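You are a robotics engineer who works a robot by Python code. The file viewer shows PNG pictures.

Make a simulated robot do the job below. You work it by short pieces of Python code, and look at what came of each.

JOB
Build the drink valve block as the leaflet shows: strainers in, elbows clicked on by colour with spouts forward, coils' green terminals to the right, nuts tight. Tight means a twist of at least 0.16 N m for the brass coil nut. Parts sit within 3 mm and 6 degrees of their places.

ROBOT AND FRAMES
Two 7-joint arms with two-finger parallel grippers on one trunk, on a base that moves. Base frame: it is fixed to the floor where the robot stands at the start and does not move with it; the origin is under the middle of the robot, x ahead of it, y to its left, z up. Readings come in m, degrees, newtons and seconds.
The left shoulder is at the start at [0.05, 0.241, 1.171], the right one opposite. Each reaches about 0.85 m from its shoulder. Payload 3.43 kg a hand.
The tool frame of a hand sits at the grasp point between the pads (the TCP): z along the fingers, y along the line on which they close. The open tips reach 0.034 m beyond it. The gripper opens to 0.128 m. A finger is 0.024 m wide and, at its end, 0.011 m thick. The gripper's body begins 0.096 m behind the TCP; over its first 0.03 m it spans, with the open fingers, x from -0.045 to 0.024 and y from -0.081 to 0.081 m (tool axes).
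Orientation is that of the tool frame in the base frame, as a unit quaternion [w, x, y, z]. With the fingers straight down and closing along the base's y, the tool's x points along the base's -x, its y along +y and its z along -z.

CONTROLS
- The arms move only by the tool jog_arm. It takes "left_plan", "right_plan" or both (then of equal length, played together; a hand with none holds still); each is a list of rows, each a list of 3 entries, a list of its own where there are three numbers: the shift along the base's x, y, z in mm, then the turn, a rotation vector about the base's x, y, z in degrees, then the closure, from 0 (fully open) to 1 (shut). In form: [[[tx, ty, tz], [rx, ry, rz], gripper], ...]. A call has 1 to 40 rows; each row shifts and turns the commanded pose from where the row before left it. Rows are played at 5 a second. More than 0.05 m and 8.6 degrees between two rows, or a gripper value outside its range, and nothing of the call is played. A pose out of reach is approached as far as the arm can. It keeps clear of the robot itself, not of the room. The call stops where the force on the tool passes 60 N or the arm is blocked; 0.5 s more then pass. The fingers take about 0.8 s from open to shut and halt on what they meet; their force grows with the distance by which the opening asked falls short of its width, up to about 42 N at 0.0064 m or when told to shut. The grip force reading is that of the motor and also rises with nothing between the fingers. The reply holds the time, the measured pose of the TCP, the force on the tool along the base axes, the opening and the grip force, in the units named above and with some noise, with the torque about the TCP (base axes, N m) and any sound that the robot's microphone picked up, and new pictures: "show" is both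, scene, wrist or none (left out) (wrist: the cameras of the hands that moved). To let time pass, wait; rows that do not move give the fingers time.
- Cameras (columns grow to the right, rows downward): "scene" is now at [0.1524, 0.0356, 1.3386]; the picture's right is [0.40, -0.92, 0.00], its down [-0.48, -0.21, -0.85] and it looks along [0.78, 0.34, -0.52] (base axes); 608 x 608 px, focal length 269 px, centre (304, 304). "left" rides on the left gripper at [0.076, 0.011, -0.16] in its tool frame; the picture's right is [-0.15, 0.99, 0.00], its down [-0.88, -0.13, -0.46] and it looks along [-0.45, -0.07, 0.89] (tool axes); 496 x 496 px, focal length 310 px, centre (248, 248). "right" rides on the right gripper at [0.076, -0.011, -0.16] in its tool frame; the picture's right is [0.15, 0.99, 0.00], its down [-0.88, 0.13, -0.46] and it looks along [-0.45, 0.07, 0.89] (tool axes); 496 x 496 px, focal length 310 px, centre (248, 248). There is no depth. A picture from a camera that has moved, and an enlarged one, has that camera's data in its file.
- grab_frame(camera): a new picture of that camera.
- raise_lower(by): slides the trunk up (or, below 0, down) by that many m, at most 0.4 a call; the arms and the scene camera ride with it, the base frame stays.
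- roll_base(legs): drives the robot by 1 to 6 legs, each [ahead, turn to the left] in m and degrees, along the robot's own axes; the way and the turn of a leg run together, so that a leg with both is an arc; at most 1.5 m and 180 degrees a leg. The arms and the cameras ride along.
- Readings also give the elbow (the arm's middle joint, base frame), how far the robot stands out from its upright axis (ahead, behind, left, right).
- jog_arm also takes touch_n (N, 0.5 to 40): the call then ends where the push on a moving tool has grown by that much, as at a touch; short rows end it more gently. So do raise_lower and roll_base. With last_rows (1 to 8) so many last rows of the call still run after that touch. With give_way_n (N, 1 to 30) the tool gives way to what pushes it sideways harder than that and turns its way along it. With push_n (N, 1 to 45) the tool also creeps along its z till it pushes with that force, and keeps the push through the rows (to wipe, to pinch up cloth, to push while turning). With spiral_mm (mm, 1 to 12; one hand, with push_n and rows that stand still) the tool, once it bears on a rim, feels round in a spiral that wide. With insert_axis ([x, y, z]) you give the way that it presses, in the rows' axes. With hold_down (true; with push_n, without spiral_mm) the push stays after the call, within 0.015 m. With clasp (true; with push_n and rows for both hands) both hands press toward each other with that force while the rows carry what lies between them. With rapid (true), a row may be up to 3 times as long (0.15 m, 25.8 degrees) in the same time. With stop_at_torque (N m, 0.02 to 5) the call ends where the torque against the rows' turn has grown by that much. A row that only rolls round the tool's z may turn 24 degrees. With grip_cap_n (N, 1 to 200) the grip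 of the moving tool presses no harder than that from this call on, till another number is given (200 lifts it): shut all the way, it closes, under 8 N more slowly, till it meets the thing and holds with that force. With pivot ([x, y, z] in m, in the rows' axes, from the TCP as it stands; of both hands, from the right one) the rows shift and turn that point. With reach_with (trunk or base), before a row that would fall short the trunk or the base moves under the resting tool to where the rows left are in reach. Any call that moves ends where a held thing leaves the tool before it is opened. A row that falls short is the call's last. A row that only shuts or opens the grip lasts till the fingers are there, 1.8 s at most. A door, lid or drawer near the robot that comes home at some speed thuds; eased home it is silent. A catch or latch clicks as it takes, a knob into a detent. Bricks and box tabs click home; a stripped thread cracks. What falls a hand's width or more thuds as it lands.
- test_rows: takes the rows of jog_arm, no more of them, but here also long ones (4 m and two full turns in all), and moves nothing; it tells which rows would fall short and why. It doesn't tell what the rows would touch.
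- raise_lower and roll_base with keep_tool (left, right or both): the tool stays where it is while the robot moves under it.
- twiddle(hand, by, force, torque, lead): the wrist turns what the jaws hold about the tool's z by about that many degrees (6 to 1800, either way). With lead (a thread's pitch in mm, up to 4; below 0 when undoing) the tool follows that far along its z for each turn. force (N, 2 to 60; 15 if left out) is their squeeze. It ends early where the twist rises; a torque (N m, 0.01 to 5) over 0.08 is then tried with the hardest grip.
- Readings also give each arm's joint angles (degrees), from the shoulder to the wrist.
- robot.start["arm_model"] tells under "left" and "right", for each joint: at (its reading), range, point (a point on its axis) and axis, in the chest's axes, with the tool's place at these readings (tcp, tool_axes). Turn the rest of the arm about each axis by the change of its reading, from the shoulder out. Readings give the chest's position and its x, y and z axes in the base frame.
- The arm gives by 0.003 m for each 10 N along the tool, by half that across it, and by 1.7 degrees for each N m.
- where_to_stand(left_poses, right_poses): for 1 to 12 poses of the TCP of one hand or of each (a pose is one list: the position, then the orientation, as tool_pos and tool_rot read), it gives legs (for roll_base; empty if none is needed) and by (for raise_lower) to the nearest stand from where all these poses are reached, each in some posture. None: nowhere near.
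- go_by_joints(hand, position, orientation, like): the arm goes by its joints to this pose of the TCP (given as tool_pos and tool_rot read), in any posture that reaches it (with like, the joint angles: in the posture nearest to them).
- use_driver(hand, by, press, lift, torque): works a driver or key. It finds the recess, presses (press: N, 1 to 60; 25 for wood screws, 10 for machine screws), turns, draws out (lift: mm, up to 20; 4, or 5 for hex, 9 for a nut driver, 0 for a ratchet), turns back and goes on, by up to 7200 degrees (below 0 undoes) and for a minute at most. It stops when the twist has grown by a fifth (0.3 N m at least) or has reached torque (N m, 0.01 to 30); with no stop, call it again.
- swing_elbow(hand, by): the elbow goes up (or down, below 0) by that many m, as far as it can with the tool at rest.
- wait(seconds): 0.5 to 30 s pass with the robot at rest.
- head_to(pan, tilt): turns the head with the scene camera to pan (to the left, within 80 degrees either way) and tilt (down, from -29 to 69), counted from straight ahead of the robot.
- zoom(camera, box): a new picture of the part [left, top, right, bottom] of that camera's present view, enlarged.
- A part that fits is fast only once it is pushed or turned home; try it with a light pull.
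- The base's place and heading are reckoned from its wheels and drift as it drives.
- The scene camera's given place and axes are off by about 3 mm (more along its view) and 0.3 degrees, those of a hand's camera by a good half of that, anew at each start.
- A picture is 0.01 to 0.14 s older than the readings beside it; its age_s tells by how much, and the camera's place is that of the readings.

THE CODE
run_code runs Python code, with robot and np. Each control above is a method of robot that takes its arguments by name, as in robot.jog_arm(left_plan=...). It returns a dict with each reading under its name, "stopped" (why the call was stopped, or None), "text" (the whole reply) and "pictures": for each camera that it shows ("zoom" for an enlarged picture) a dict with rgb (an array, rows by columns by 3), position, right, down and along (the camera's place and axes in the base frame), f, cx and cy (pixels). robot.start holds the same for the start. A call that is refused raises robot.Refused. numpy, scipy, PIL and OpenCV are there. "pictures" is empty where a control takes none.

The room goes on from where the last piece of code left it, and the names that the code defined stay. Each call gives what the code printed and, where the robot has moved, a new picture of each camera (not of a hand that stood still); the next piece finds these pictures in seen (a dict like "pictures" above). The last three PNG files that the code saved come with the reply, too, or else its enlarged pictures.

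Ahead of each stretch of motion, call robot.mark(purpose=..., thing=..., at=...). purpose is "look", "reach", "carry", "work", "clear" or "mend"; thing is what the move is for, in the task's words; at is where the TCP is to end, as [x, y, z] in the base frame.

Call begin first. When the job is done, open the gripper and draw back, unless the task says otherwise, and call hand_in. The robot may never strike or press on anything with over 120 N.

Request:
begin()

```text
The code runs in /workdir/runs/start0.
clock: 0.0
left_tool_pos: [0.3594, 0.4291, 1.1637]
left_tool_rot: [0.0, 0.0, 1.0, 0.001]
left_wrist_force: [0.9, -0.5, -0.4]
left_torque: [-0.05, -0.03, 0.01]
left_opening: 0.128
left_grip_force: 0.1
left_joint angles: [-0.9, 123.3, 16.9, 98.6, 125.7, -98.2, 16.6]
left_elbow: [0.0721, 0.4964, 1.3449]
right_tool_pos: [0.3733, -0.0153, 1.1646]
right_tool_rot: [-0.001, 0.001, 1.0, 0.001]
right_wrist_force: [1.1, 0.1, -0.3]
right_torque: [0.0, -0.01, 0.0]
right_opening: 0.1281
right_grip_force: 0.1
right_joint angles: [115.2, 13.9, -77.3, 91.2, -64.0, 106.8, -96.0]
right_elbow: [0.3253, -0.2964, 1.3048]
trunk travel left (down, up): [-0.342, 0.059]
robot x, y, heading: [-0.0001, 0.0025, 0.1]
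stands out: [0.418, 0.28, 0.567, 0.357]
chest position: [-0.0004, -0.0003, 1.1698]
chest axes: [[1.0, 0.0, 0.0], [0.0, 1.0, 0.0], [0.0, 0.0, 1.0]]
head pan, tilt: [23.4, 31.6]
at 0 s; pictures: scene, right, left
```

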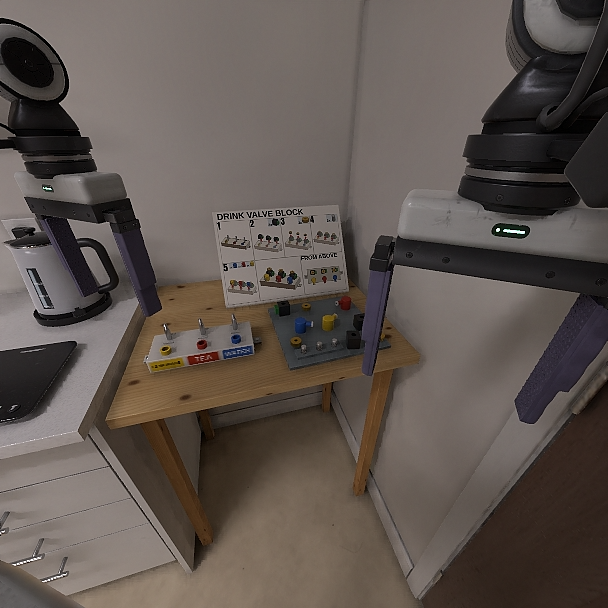

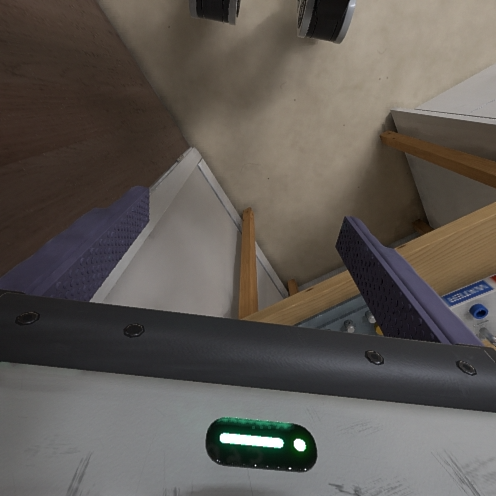

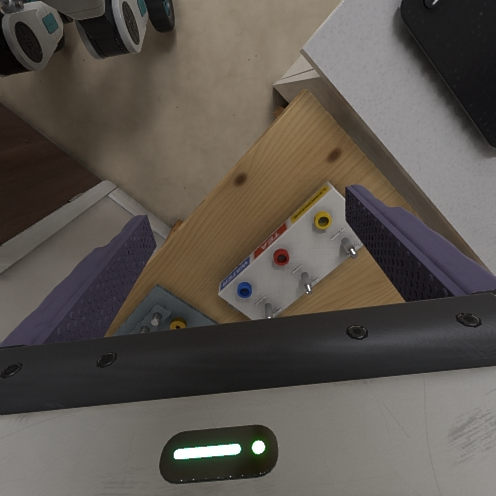

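```python
from PIL import Image
import json
def save(p,name,sc=1):
    im=Image.fromarray(np.asarray(p['rgb']).astype(np.uint8))
    if sc!=1: im=im.resize((int(im.width*sc),int(im.height*sc)),Image.LANCZOS)
    im.save(name)
def Z(cam,box,name=None,sc=1):
    r=robot.zoom(camera=cam,box=box)
    p=r['pictures']['zoom']
    if name: save(p,name,sc)
    return p
print(robot.start.keys())
z1=Z('scene',[205,190,350,335],'a.png',1.6)
z2=Z('scene',[262,280,372,390],'b.png',1.6)
z3=Z('scene',[140,280,260,400],'c.png',1.6)
print({k:(v if k!='rgb' else v.shape) for k,v in z1.items()})
print(robot.start['arm_model'])
```

```text
dict_keys(['stopped', 'text', 'clock', 'left_tool_pos', 'left_tool_rot', 'left_wrist_force', 'left_torque', 'left_opening', 'left_grip_force', 'left_joint angles', 'left_elbow', 'right_tool_pos', 'right_tool_rot', 'right_wrist_force', 'right_torque', 'right_opening', 'right_grip_force', 'right_joint angles', 'right_elbow', 'trunk travel left (down, up)', 'robot x, y, heading', 'stands out', 'chest position', 'chest axes', 'head pan, tilt', 'pictures', 'arm_model'])
{'position': array([0.1524, 0.0356, 1.3386]), 'right': array([ 0.397 , -0.9178,  0.    ]), 'down': array([-0.4811, -0.2081, -0.8516]), 'along': array([ 0.7816,  0.3381, -0.5241]), 'f': 1128.0, 'cx': 415.1, 'cy': 478.0, 'age_s': 0.024, 'rgb': (608, 608, 3)}
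{'left': {'at': [-0.86, 123.31, 16.87, 98.63, 125.68, -98.23, 16.61], 'range': [[-66.0, 170.0], [-23.0, 147.0], [-147.0, 147.0], [2.0, 144.0], [-164.0, 164.0], [-115.0, 115.0], [-172.0, 172.0]], 'point': [[0.05, 0.1768, 0.0], [0.05, 0.2412, 0.0], [0.0508, 0.3189, 0.0511], [0.0718, 0.497, 0.1748], [0.1659, 0.4859, 0.2001], [0.3593, 0.4282, 0.2293], [0.3593, 0.4282, 0.1743]], 'axis': [[0.0, -1.0, 0.0], [0.9999, 0.0, -0.015], [-0.0082, -0.8357, -0.5491], [0.2782, 0.5256, -0.804], [-0.9484, 0.283, -0.1432], [-0.2859, -0.9582, 0.0001], [0.0, 0.0001, 1.0]], 'slides': [False, False, False, False, False, False, False], 'tcp': [0.3593, 0.4282, -0.0067], 'tool_axes': [[-1.0, 0.0, 0.0], [0.0, 1.0, -0.0001], [0.0, -0.0001, -1.0]]}, 'right': {'at': [115.22, 13.92, -77.35, 91.16, -63.97, 106.84, -95.99], 'range': [[-66.0, 170.0], [-23.0, 147.0], [-147.0, 147.0], [2.0, 144.0], [-164.0, 164.0], [-115.0, 115.0], [-172.0, 172.0]], 'point': [[0.05, -0.1767, 0.0], [0.05, -0.2411, 0.0], [0.1317, -0.2635, 0.0385], [0.3246, -0.2968, 0.1342], [0.3519, -0.2098, 0.1704], [0.3726, -0.0157, 0.2295], [0.3725, -0.0157, 0.1745]], 'axis': [[0.0, -1.0, 0.0], [0.4261, 0.0, -0.9047], [0.8781, -0.2405, 0.4135], [-0.4634, -0.2126, 0.8603], [0.1012, 0.9517, 0.2897], [-0.9944, 0.1056, 0.0006], [-0.0006, 0.0001, -1.0]], 'slides': [False, False, False, False, False, False, False], 'tcp': [0.3724, -0.0157, -0.0065], 'tool_axes': [[-1.0, 0.0013, 0.0006], [0.0013, 1.0, 0.0001], [-0.0006, 0.0001, -1.0]]}}
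at 0 s; pictures: a.png, b.png, c.png
```

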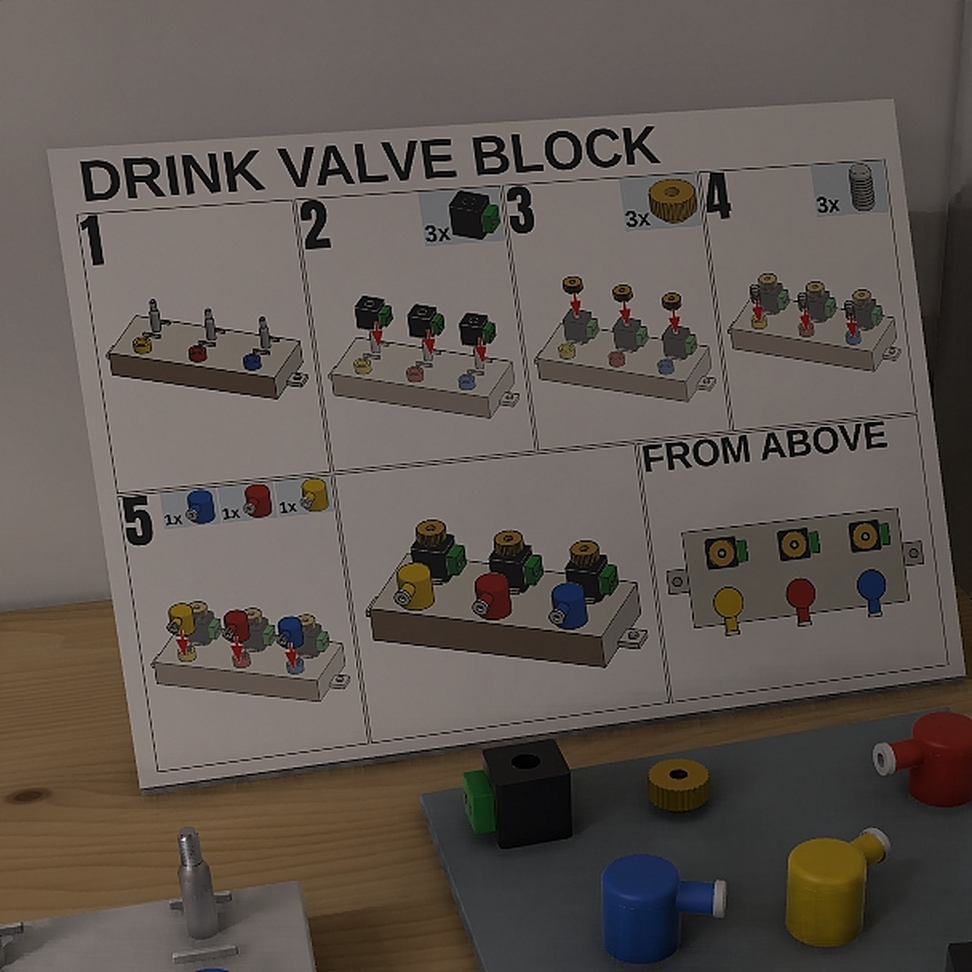

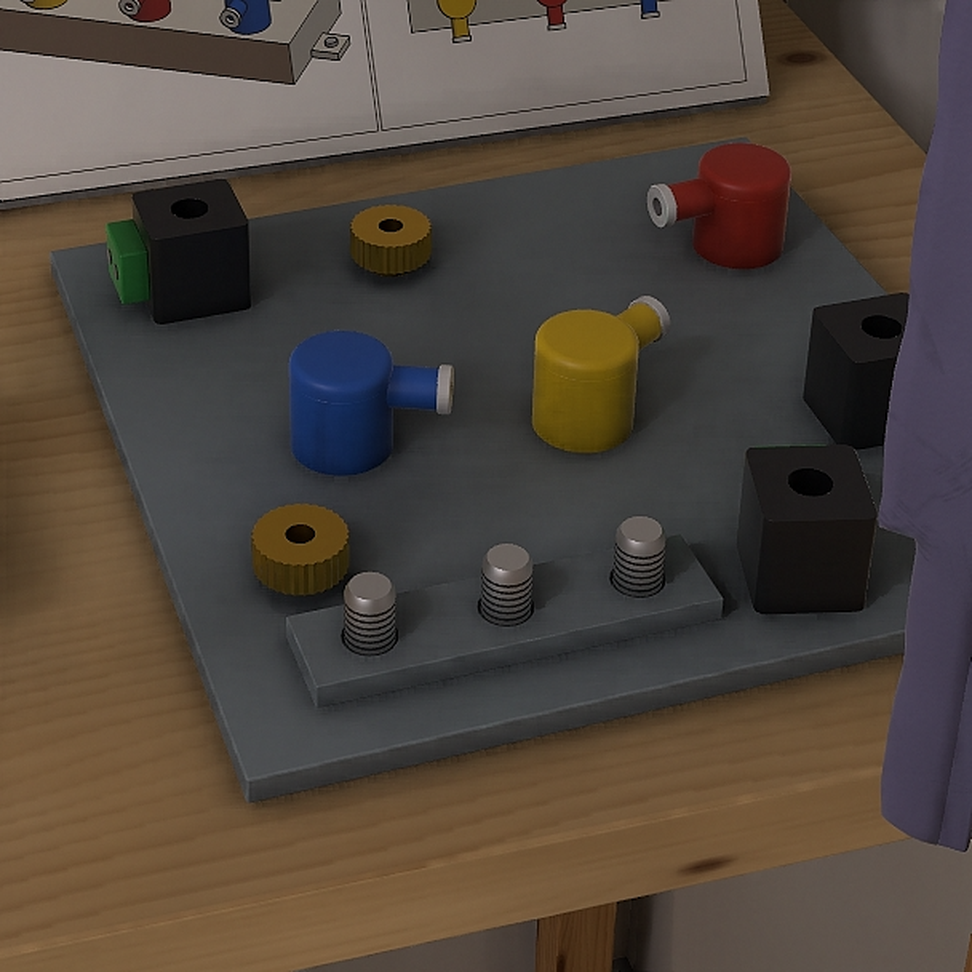

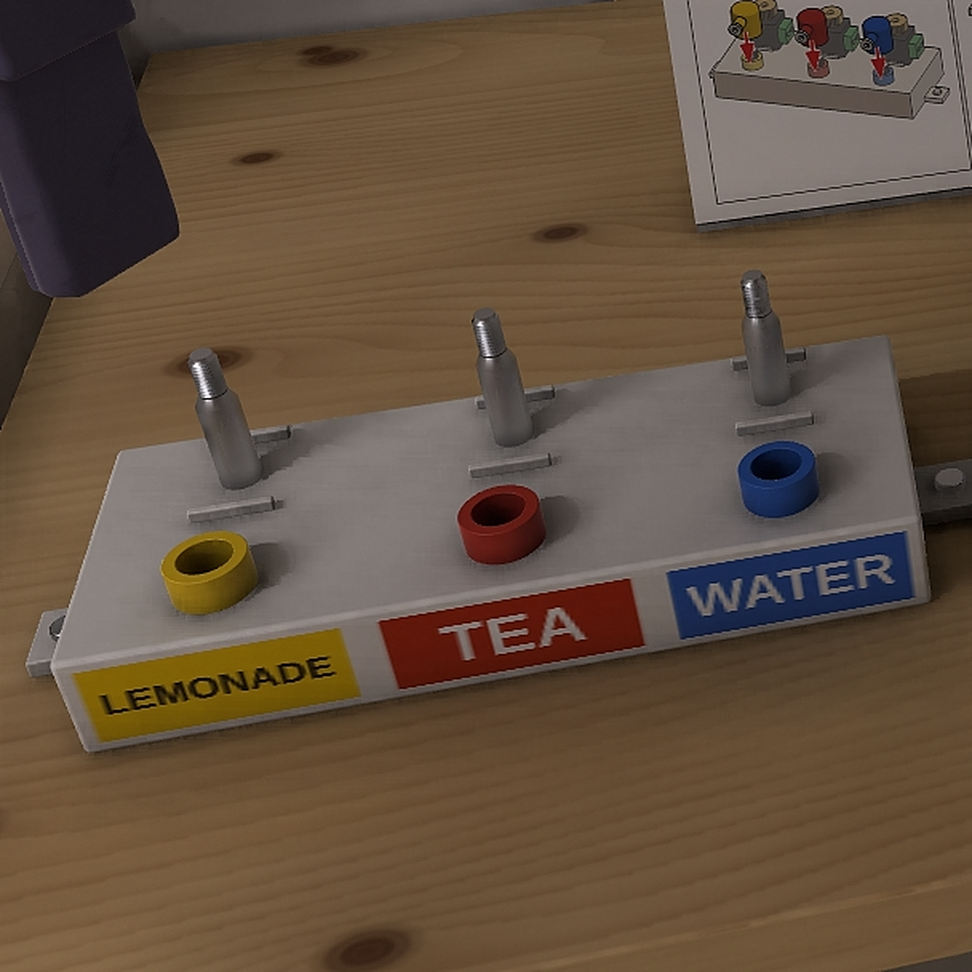

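```python
def bright(p,g=0.7):
    q=dict(p); q['rgb']=(255*(np.asarray(p['rgb'])/255.)**g).astype(np.uint8); return q
z4=Z('scene',[275,200,345,270]); save(bright(z4),'a.png',1.6)
z5=Z('scene',[255,240,350,305]); save(bright(z5),'b.png',1.8)
z6=Z('left',[205,170,375,340]); save(bright(z6,0.85),'c.png',2)
print({k:(v if k!='rgb' else v.shape) for k,v in z6.items()})
print({k:(v if k!='rgb' else v.shape) for k,v in z5.items()})
```

```text
{'position': array([0.2829, 0.4389, 1.3238]), 'right': array([ 0.1465,  0.9892, -0.0018]), 'down': array([ 0.8802, -0.1295,  0.4564]), 'along': array([ 0.4513, -0.0685, -0.8897]), 'f': 905.7, 'cx': 125.5, 'cy': 227.6, 'age_s': 0.033, 'rgb': (496, 496, 3)}
{'position': array([0.1524, 0.0356, 1.3386]), 'right': array([ 0.397 , -0.9178,  0.    ]), 'down': array([-0.4811, -0.2081, -0.8516]), 'along': array([ 0.7816,  0.3381, -0.5241]), 'f': 1721.7, 'cx': 313.6, 'cy': 505.6, 'age_s': 0.024, 'rgb': (608, 608, 3)}
at 0 s; pictures: a.png, b.png, c.png
```

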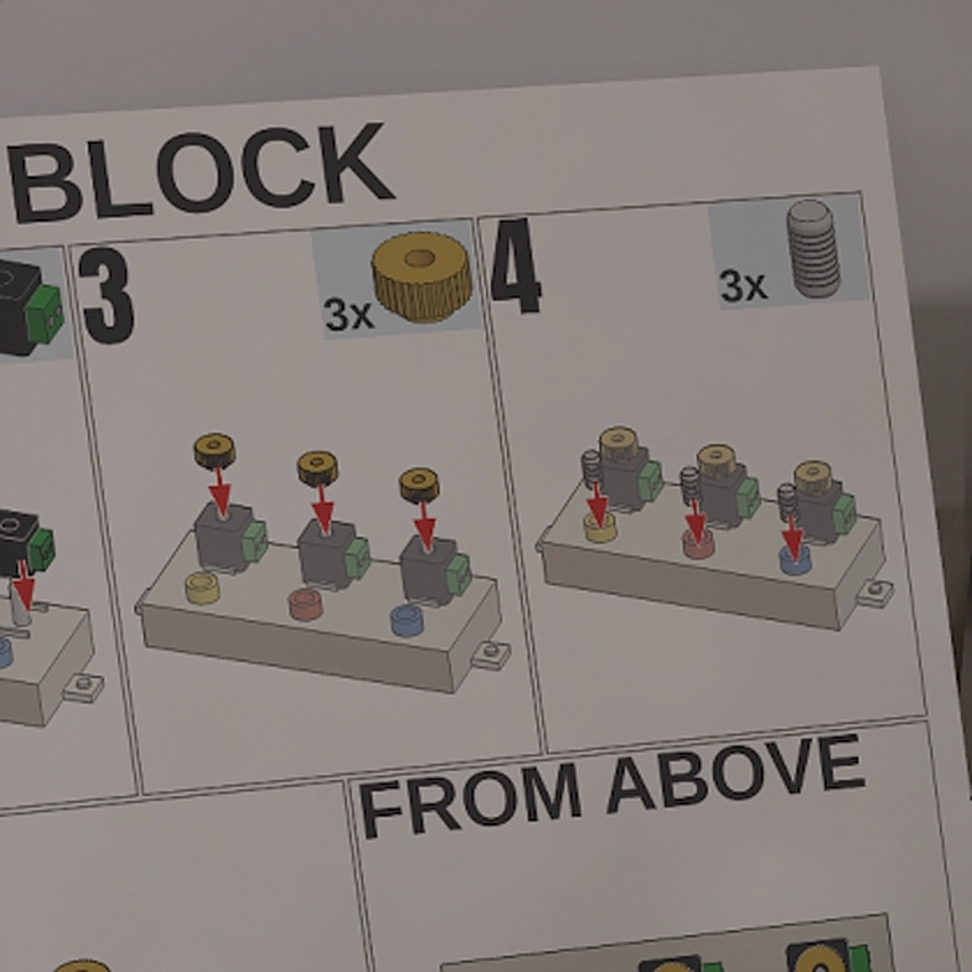

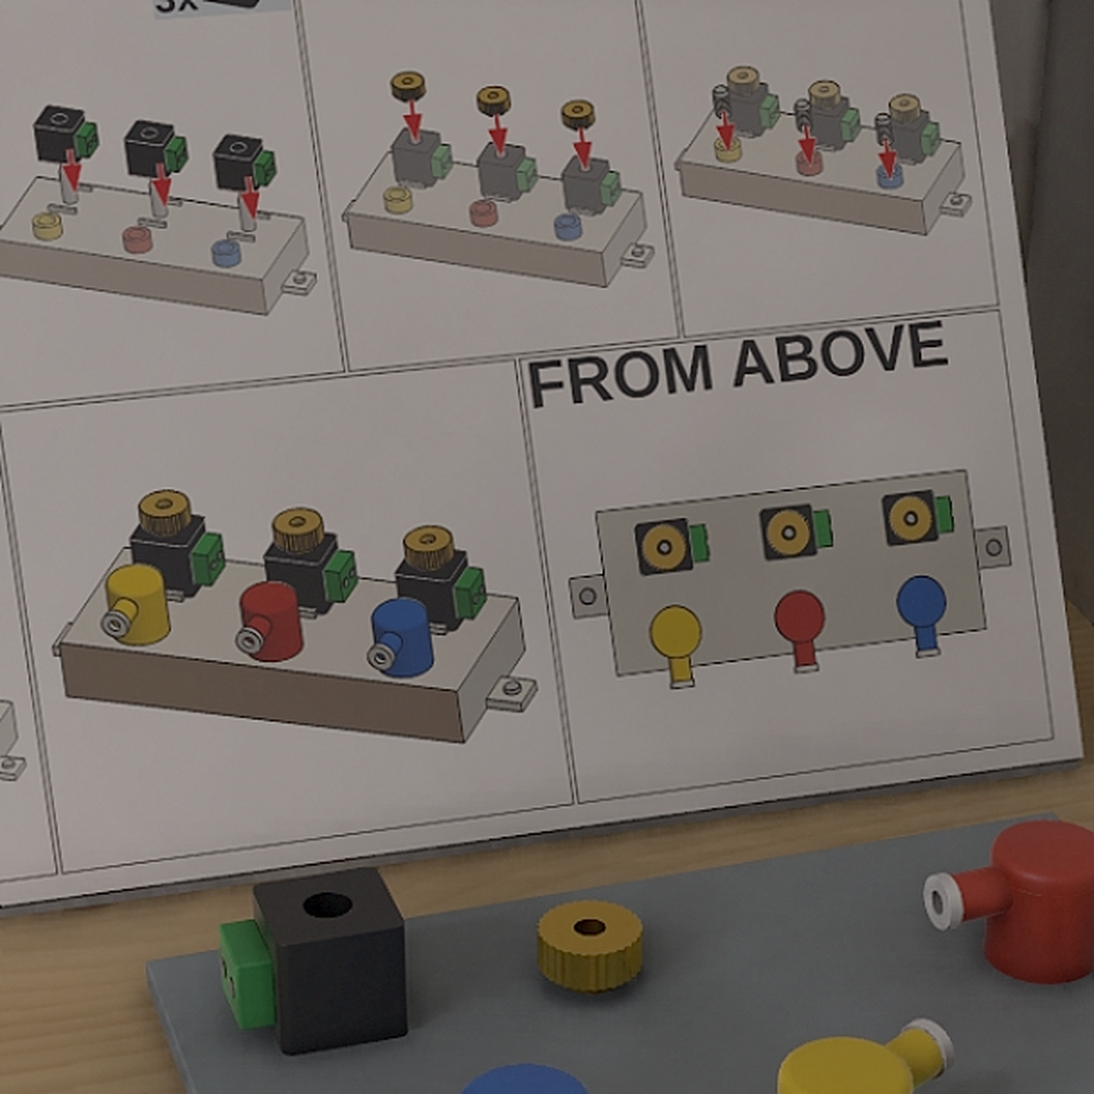

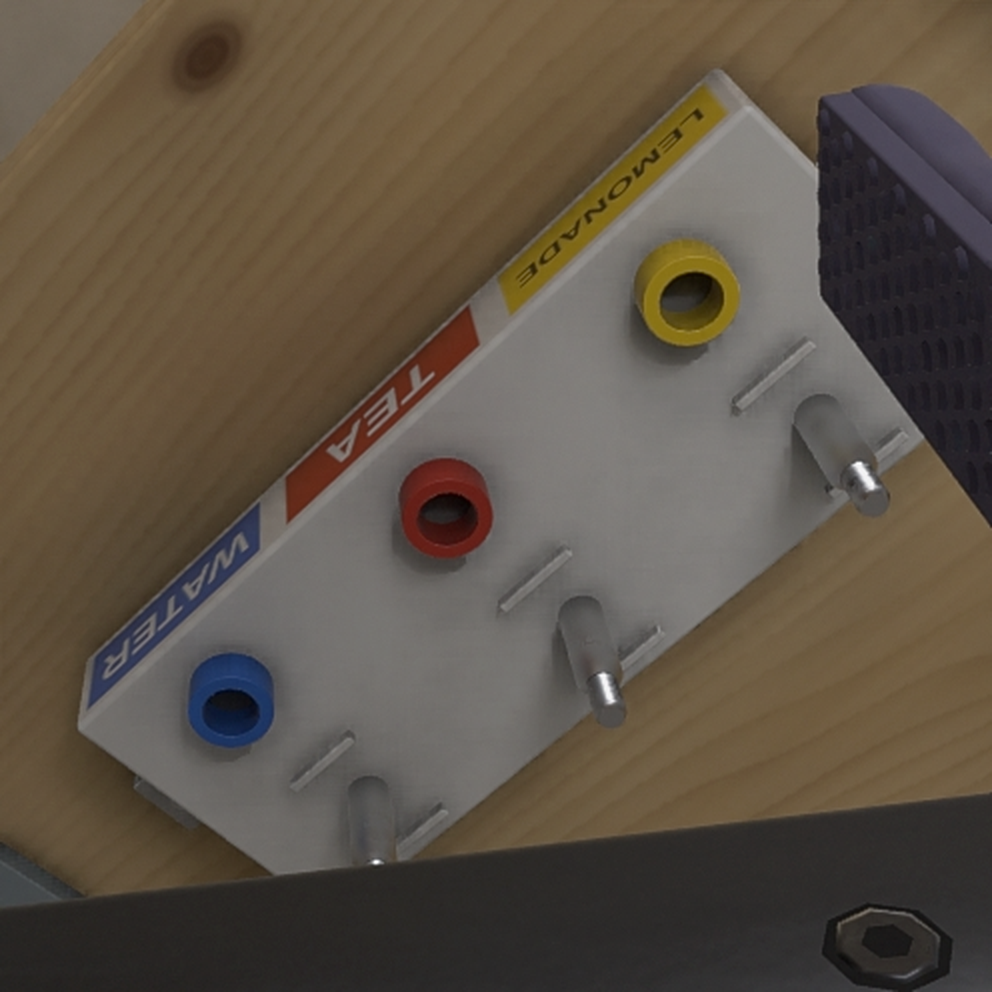

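```python
np.set_printoptions(precision=4,suppress=True,linewidth=160)
def ray(p,u,v,sc=1):
    u/=sc; v/=sc
    d=np.array(p['along'])+np.array(p['right'])*(u-p['cx'])/p['f']+np.array(p['down'])*(v-p['cy'])/p['f']
    return np.array(p['position'],float), d/np.linalg.norm(d)
def tri(*rs):
    A=np.zeros((3,3));b=np.zeros(3)
    for o,d in rs:
        M=np.eye(3)-np.outer(d,d);A+=M;b+=M@o
    x=np.linalg.solve(A,b)
    return x,[round(float(np.linalg.norm(np.cross(x-o,d)))*1000,2) for o,d in rs]
def onz(r,z):
    o,d=r; return o+d*(z-o[2])/d[2]
def proj(p,X,sc=1):
    X=np.asarray(X,float)-np.array(p['position'])
    z=X@np.array(p['along'])
    return np.stack([(X@np.array(p['right']))/z*p['f']+p['cx'],(X@np.array(p['down']))/z*p['f']+p['cy']],-1)*sc
pairs={'yel':((205,557),(688,300)),'red':((499,508),(447,519)),'blu':((777,463),(230,713)),
'postY':((202,355),(872,498)),'postR':((484,315),(611,713)),
'FLtop':((54,662),(748,108)),'FRtop':((921,520),(80,727)),'FLbot':((88,750),(716,69)),'FRbot':((929,600),(88,660))}
for k,(a,b) in pairs.items():
    print(k,*tri(ray(z3,*a,1.6),ray(z6,*b,2)))
```

```text
yel [0.4593 0.5162 0.9267] [0.59, 0.59]
red [0.5094 0.4543 0.927 ] [0.27, 0.27]
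blu [0.5588 0.3917 0.9277] [0.14, 0.14]
postY [0.4999 0.5494 0.9603] [1.02, 1.02]
postR [0.5499 0.4871 0.9606] [0.28, 0.28]
FLtop [0.4191 0.534  0.9144] [1.08, 1.08]
FRtop [0.5674 0.3483 0.9134] [0.11, 0.11]
FLbot [0.4188 0.5342 0.8812] [0.88, 0.88]
FRbot [0.566  0.3482 0.8826] [0.08, 0.08]
at 0 s; pictures: none, as the robot has not moved
```

```python
S=robot.start['pictures']['scene']
zt=0.882
for k,uv in {'tabFL':(106,420),'tabFR':(421,355),'tabBL':(158,286),'leafBL':(226,308),'leafBR':(349,291)}.items(): print(k,onz(ray(S,*uv),zt))
for k,uv in {'legFL':(207,545),'legFR':(358,496),'legBL':(210,438),'legBR':(327,412),'wall1':(415,600),'wall2':(367,490),'cab':(193,572),'cab2':(70,595)}.items(): print(k,onz(ray(S,*uv),0))
for k,uv in {'trayFL':(248,800),'trayBL':(52,262)}.items(): print(k,onz(ray(z2,*uv,1.6),zt))
ztray=0.888
for k,uv,h in [('coilA',(189,208),.032),('coilB',(880,326),.032),('coilC',(810,481),.032),('nut1',(391,225),.012),('nut2',(300,533),.012),('blue',(341,361),.03),('yel',(586,338),.03),('red',(744,166),.03),('s1',(370,585),.026),('s2',(508,557),.026),('s3',(640,528),.026)]:
    print(k,onz(ray(z2,*uv,1.6),ztray+h))
z7=Z('scene',[330,280,430,380]); save(bright(z7),'a.png',1.6)
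z8=Z('right',[280,250,400,370]); save(bright(z8),'b.png',1.6)
z9=Z('left',[100,250,230,380]); save(bright(z9),'c.png',1.6)
```

```text
tabFL [0.2968 0.5089 0.882 ]
tabFR [ 0.7272 -0.0314  0.882 ]
tabBL [0.7373 0.8666 0.882 ]
leafBL [0.7133 0.547  0.882 ]
leafBR [0.9761 0.2196 0.882 ]
legFL [0.3681 0.5375 0.    ]
legFR [0.7649 0.0419 0.    ]
legBL [0.7216 0.8192 0.    ]
legBR [1.1144 0.3078 0.    ]
wall1 [ 0.5335 -0.2114  0.    ]
wall2 [0.8042 0.0107 0.    ]
cab [0.2874 0.5325 0.    ]
cab2 [0.0744 0.8797 0.    ]
trayFL [0.5516 0.2434 0.882 ]
trayBL [0.7576 0.4206 0.882 ]
coilA [0.7548 0.3631 0.92  ]
coilB [0.7776 0.1334 0.92  ]
coilC [0.6926 0.1337 0.92  ]
nut1 [0.8015 0.3089 0.9   ]
nut2 [0.6363 0.2673 0.9   ]
blue [0.6962 0.281  0.918 ]
yel [0.7378 0.2162 0.918 ]
red [0.8594 0.2    0.918 ]
s1 [0.6083 0.2332 0.914 ]
s2 [0.6342 0.203  0.914 ]
s3 [0.6606 0.1735 0.914 ]
at 0 s; pictures: a.png, b.png, c.png
```

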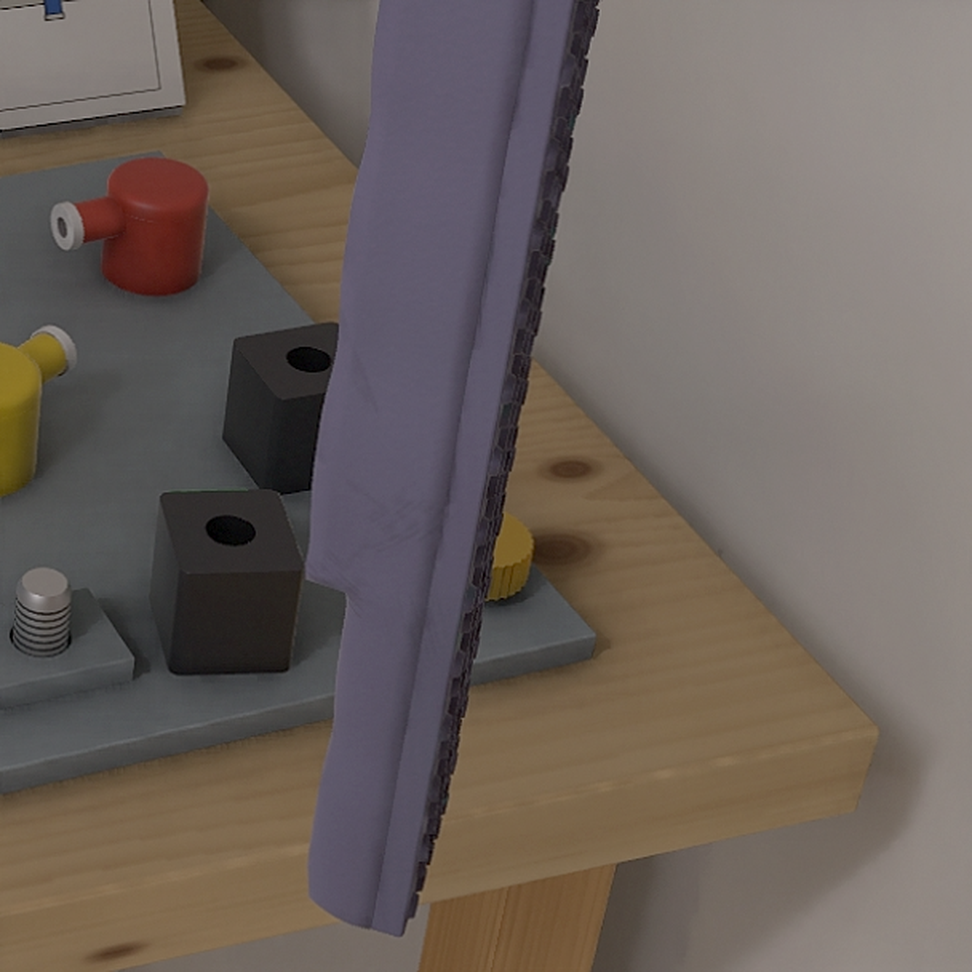

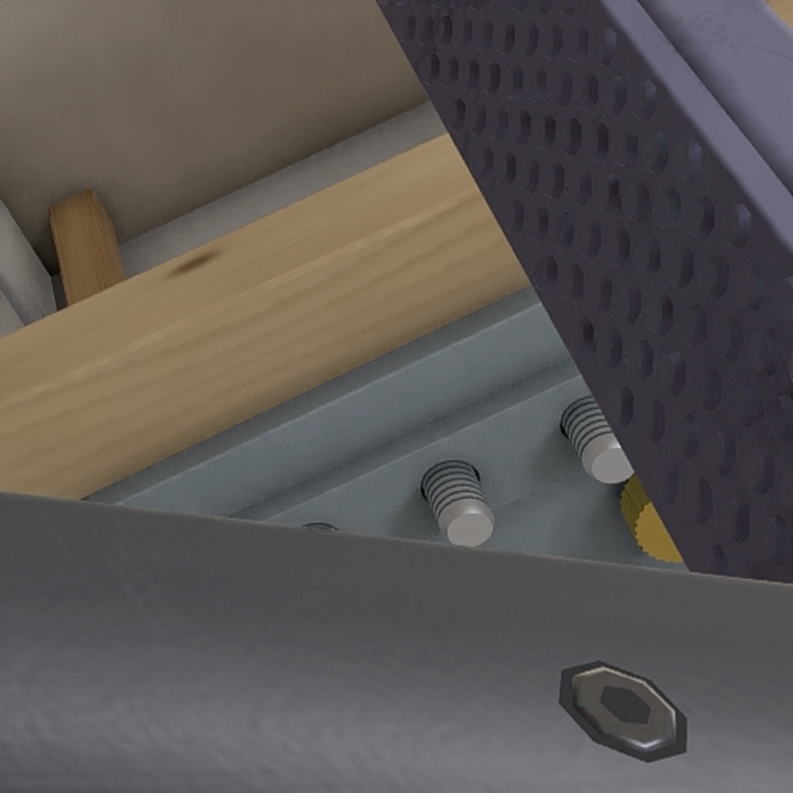

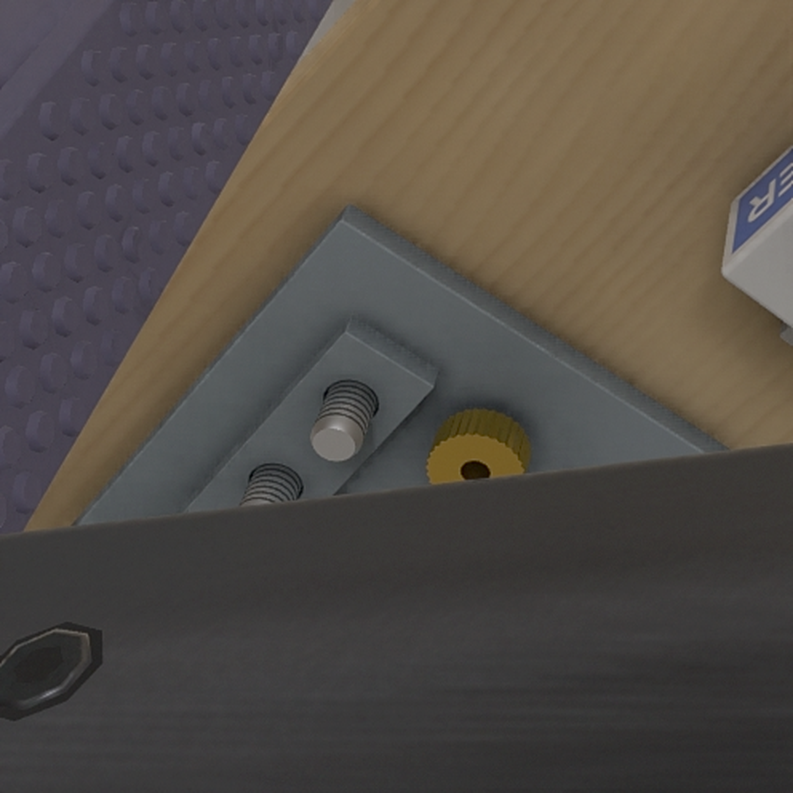

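```python
robot.mark(purpose='look',thing='room to the left before driving',at=list(robot.start['right_tool_pos']))
r=robot.head_to(pan=80,tilt=35)
SL=r['pictures']['scene']; save(bright(SL),'a.png',1.6)
print(r['text'])
print({k:(v if k!='rgb' else v.shape) for k,v in SL.items()})
```

```text
clock: 1.7
left_tool_pos: [0.3594, 0.4291, 1.1637]
left_tool_rot: [0.0, 0.0, 1.0, 0.001]
left_wrist_force: [0.0, 0.0, -0.4]
left_torque: [-0.01, 0.01, -0.02]
left_opening: 0.128
left_grip_force: 0.1
left_joint angles: [-0.9, 123.3, 16.9, 98.6, 125.7, -98.2, 16.6]
left_elbow: [0.0721, 0.4964, 1.3449]
right_tool_pos: [0.3733, -0.0153, 1.1646]
right_tool_rot: [-0.001, 0.001, 1.0, 0.001]
right_wrist_force: [-0.4, -0.7, -0.2]
right_torque: [-0.02, -0.02, -0.01]
right_opening: 0.1281
right_grip_force: 0.1
right_joint angles: [115.2, 13.9, -77.3, 91.2, -64.0, 106.8, -96.0]
right_elbow: [0.3253, -0.2964, 1.3048]
trunk travel left (down, up): [-0.342, 0.059]
robot x, y, heading: [-0.0001, 0.0025, 0.1]
stands out: [0.418, 0.28, 0.567, 0.357]
chest position: [-0.0004, -0.0003, 1.1698]
chest axes: [[1.0, 0.0, 0.0], [0.0, 1.0, 0.0], [0.0, 0.0, 1.0]]
head pan, tilt: [80.0, 35.0]
{'position': array([0.0854, 0.0867, 1.3333]), 'right': array([ 0.9847, -0.1741,  0.    ]), 'down': array([-0.0998, -0.5645, -0.8193]), 'along': array([ 0.1426,  0.8068, -0.5733]), 'f': 269.0, 'cx': 304.0, 'cy': 304.0, 'age_s': 0.051, 'rgb': (608, 608, 3)}
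at 2 s; pictures: scene, a.png
```

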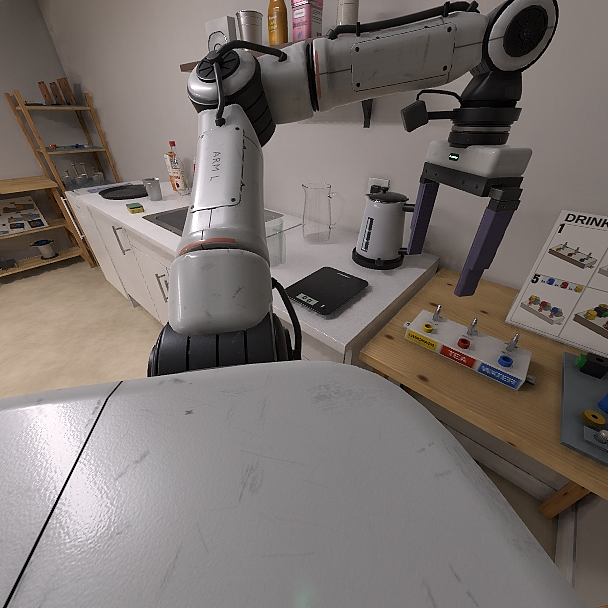

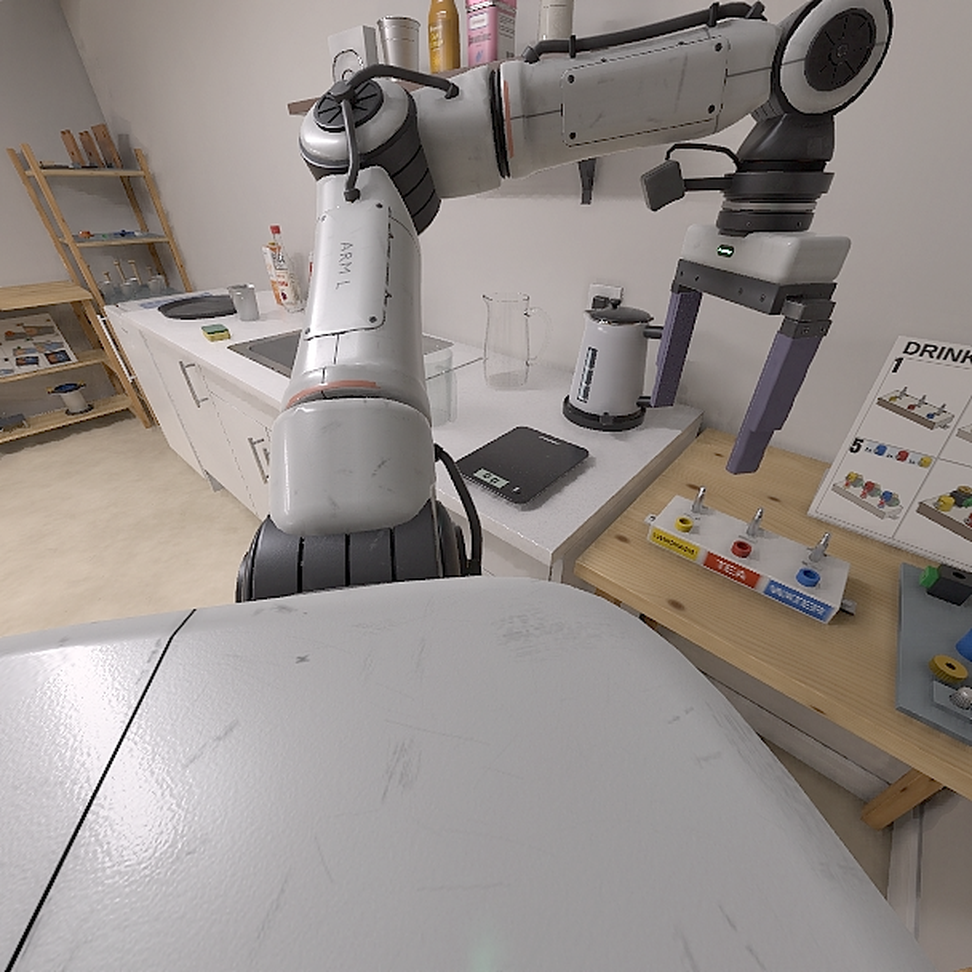

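```python
from scipy.spatial.transform import Rotation as Rot
def R2(a):
    a=np.radians(a); return np.array([[np.cos(a),-np.sin(a)],[np.sin(a),np.cos(a)]])
def trial(c,th):
    way=[(0.816,-0.187,0.99,-85),(0.816,-0.187,0.925,-85),(0.733,0.117,1.0,90),(0.69,-0.38,0.925,100),(0.733,0.037,1.0,90),(0.625,-0.328,0.925,155),(0.733,-0.043,1.0,90),(0.61,-0.39,0.925,120),(0.681,0.117,0.97,180),(0.796,-0.38,0.925,115),(0.681,-0.043,0.96,0)]
    p=np.array([0.3733,-0.0153,1.1646]); ph=180; rows=[]
    for b,l,z,phi in way:
        q=np.r_[R2(-th)@(np.array([b,l])-c),z]; f=phi-th
        rows.append([list((q-p)*1000),[0,0,f-ph],0.3]); p=q; ph=f
    return rows
for c,th in [((0.2175,0.101),25),((0.24,0.135),10)]:
    rows=trial(np.array(c),th)
    for rr in (rows[:3],[[list(np.sum([x[0] for x in rows[:3]],0)),list(np.sum([x[1] for x in rows[:3]],0).astype(float)),0.3]]+rows[3:]):
        try:
            t=robot.test_rows(right_plan=rr); print(t['text']); 
        except Exception as e: print('E',e)
print(t.keys())
Lp=robot.start['pictures']['left']; Rp=robot.start['pictures']['right']
for uv in [(165,30),(120,57),(20,72)]: print(onz(ray(Lp,*uv),0.07))
for uv in [(215,22),(325,42)]: print(onz(ray(Rp,*uv),0.07))
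```

```text
every row is in reach
every row is in reach
every row is in reach
every row is in reach
dict_keys(['stopped', 'text', 'every row is in reach', 'pictures'])
[0.0693 0.188  0.07  ]
[0.1213 0.0137 0.07  ]
[ 0.1131 -0.3499  0.07  ]
[ 0.1187 -0.1613  0.07  ]
[0.1198 0.2124 0.07  ]
at 2 s; pictures: scene
```

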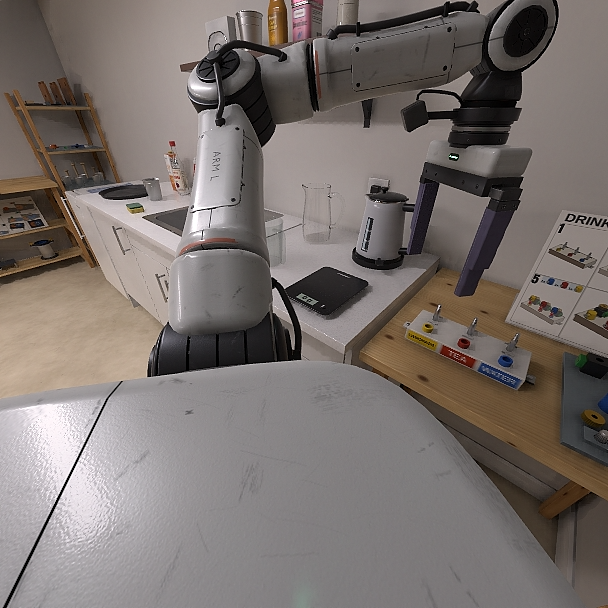

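```python
robot.mark(purpose='reach',thing='stand in front of the valve block',at=[0.41,0.515,1.165])
robot.head_to(pan=-32,tilt=48)
r=robot.roll_base(legs=[[0,70],[0.2,0],[0.105,-26.4]])
print(r['text'])
S1=r['pictures']['scene']; save(bright(S1,0.85),'a.png',1.6)
print({k:(v if k!='rgb' else v.shape) for k,v in S1.items()})
```

```text
clock: 10.3
left_tool_pos: [0.1037, 0.8333, 1.1637]
left_tool_rot: [0.0, -0.365, 0.931, 0.0]
left_wrist_force: [-0.2, -0.7, 0.6]
left_torque: [0.0, 0.0, 0.02]
left_opening: 0.128
left_grip_force: 0.2
left_joint angles: [-1.0, 123.3, 16.9, 98.5, 125.7, -98.2, 16.6]
left_elbow: [-0.1556, 0.6911, 1.346]
right_tool_pos: [0.4134, 0.5153, 1.163]
right_tool_rot: [0.0, -0.363, 0.932, -0.001]
right_wrist_force: [-0.5, 0.6, 0.2]
right_torque: [0.01, 0.02, 0.02]
right_opening: 0.1281
right_grip_force: 0.1
right_joint angles: [115.2, 13.9, -77.3, 91.2, -64.0, 106.9, -95.9]
right_elbow: [0.5684, 0.2746, 1.3055]
trunk travel left (down, up): [-0.342, 0.059]
robot x, y, heading: [0.1279, 0.2762, 42.6]
stands out: [0.417, 0.28, 0.566, 0.358]
chest position: [0.1295, 0.2744, 1.1717]
chest axes: [[0.7354, 0.6777, -0.0001], [-0.6777, 0.7354, 0.0002], [0.0002, -0.0001, 1.0]]
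head pan, tilt: [-31.9, 48.1]
{'position': array([0.258 , 0.3368, 1.3141]), 'right': array([ 0.1863, -0.9825, -0.0001]), 'down': array([-0.7315, -0.1386, -0.6676]), 'along': array([ 0.6559,  0.1245, -0.7445]), 'f': 269.0, 'cx': 304.0, 'cy': 304.0, 'age_s': 0.034, 'rgb': (608, 608, 3)}
at 10 s; pictures: scene, right, left, a.png
```

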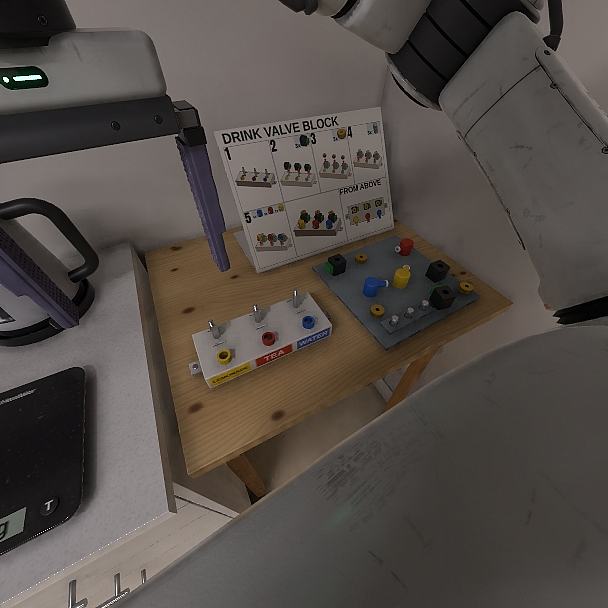

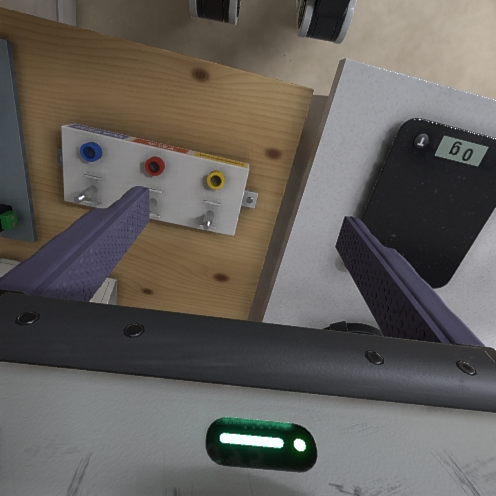

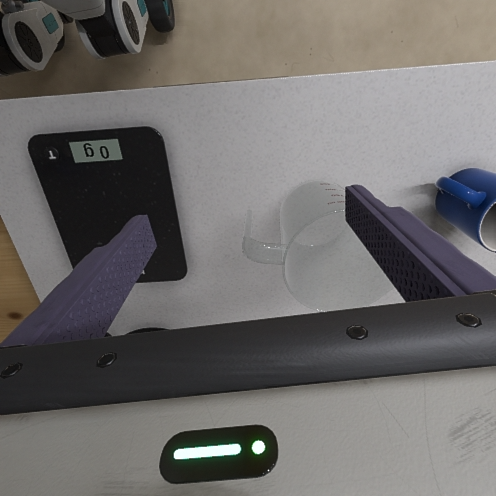

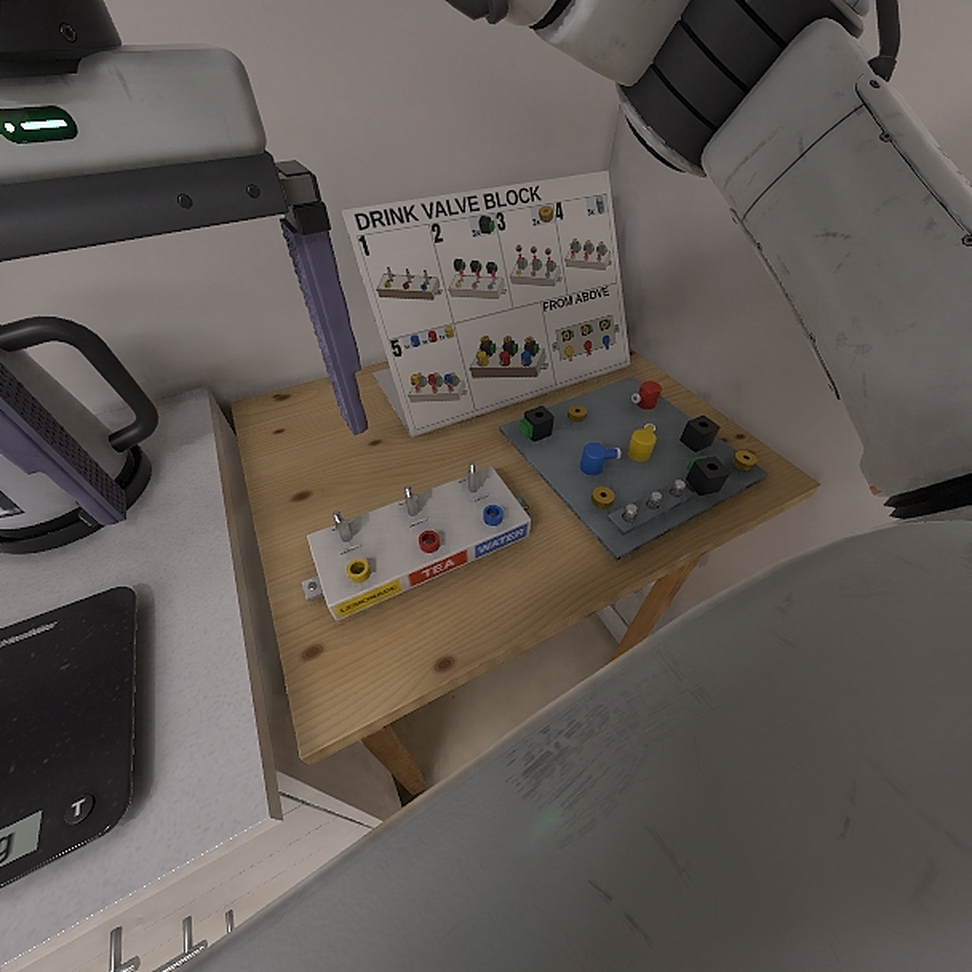

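```python
last=r
sA=Z('scene',[185,285,285,385]); sB=Z('scene',[240,270,340,370]); sC=Z('scene',[318,228,418,328]); sD=Z('scene',[380,240,480,340])
rA=Z('right',[55,105,175,225]); rB=Z('right',[135,125,255,245]); rC=Z('right',[0,180,83,263])
save(bright(sC),'a.png',2); save(bright(sD),'b.png',2); save(bright(sA),'c.png',2)
```

```text
at 10 s; pictures: a.png, b.png, c.png
```

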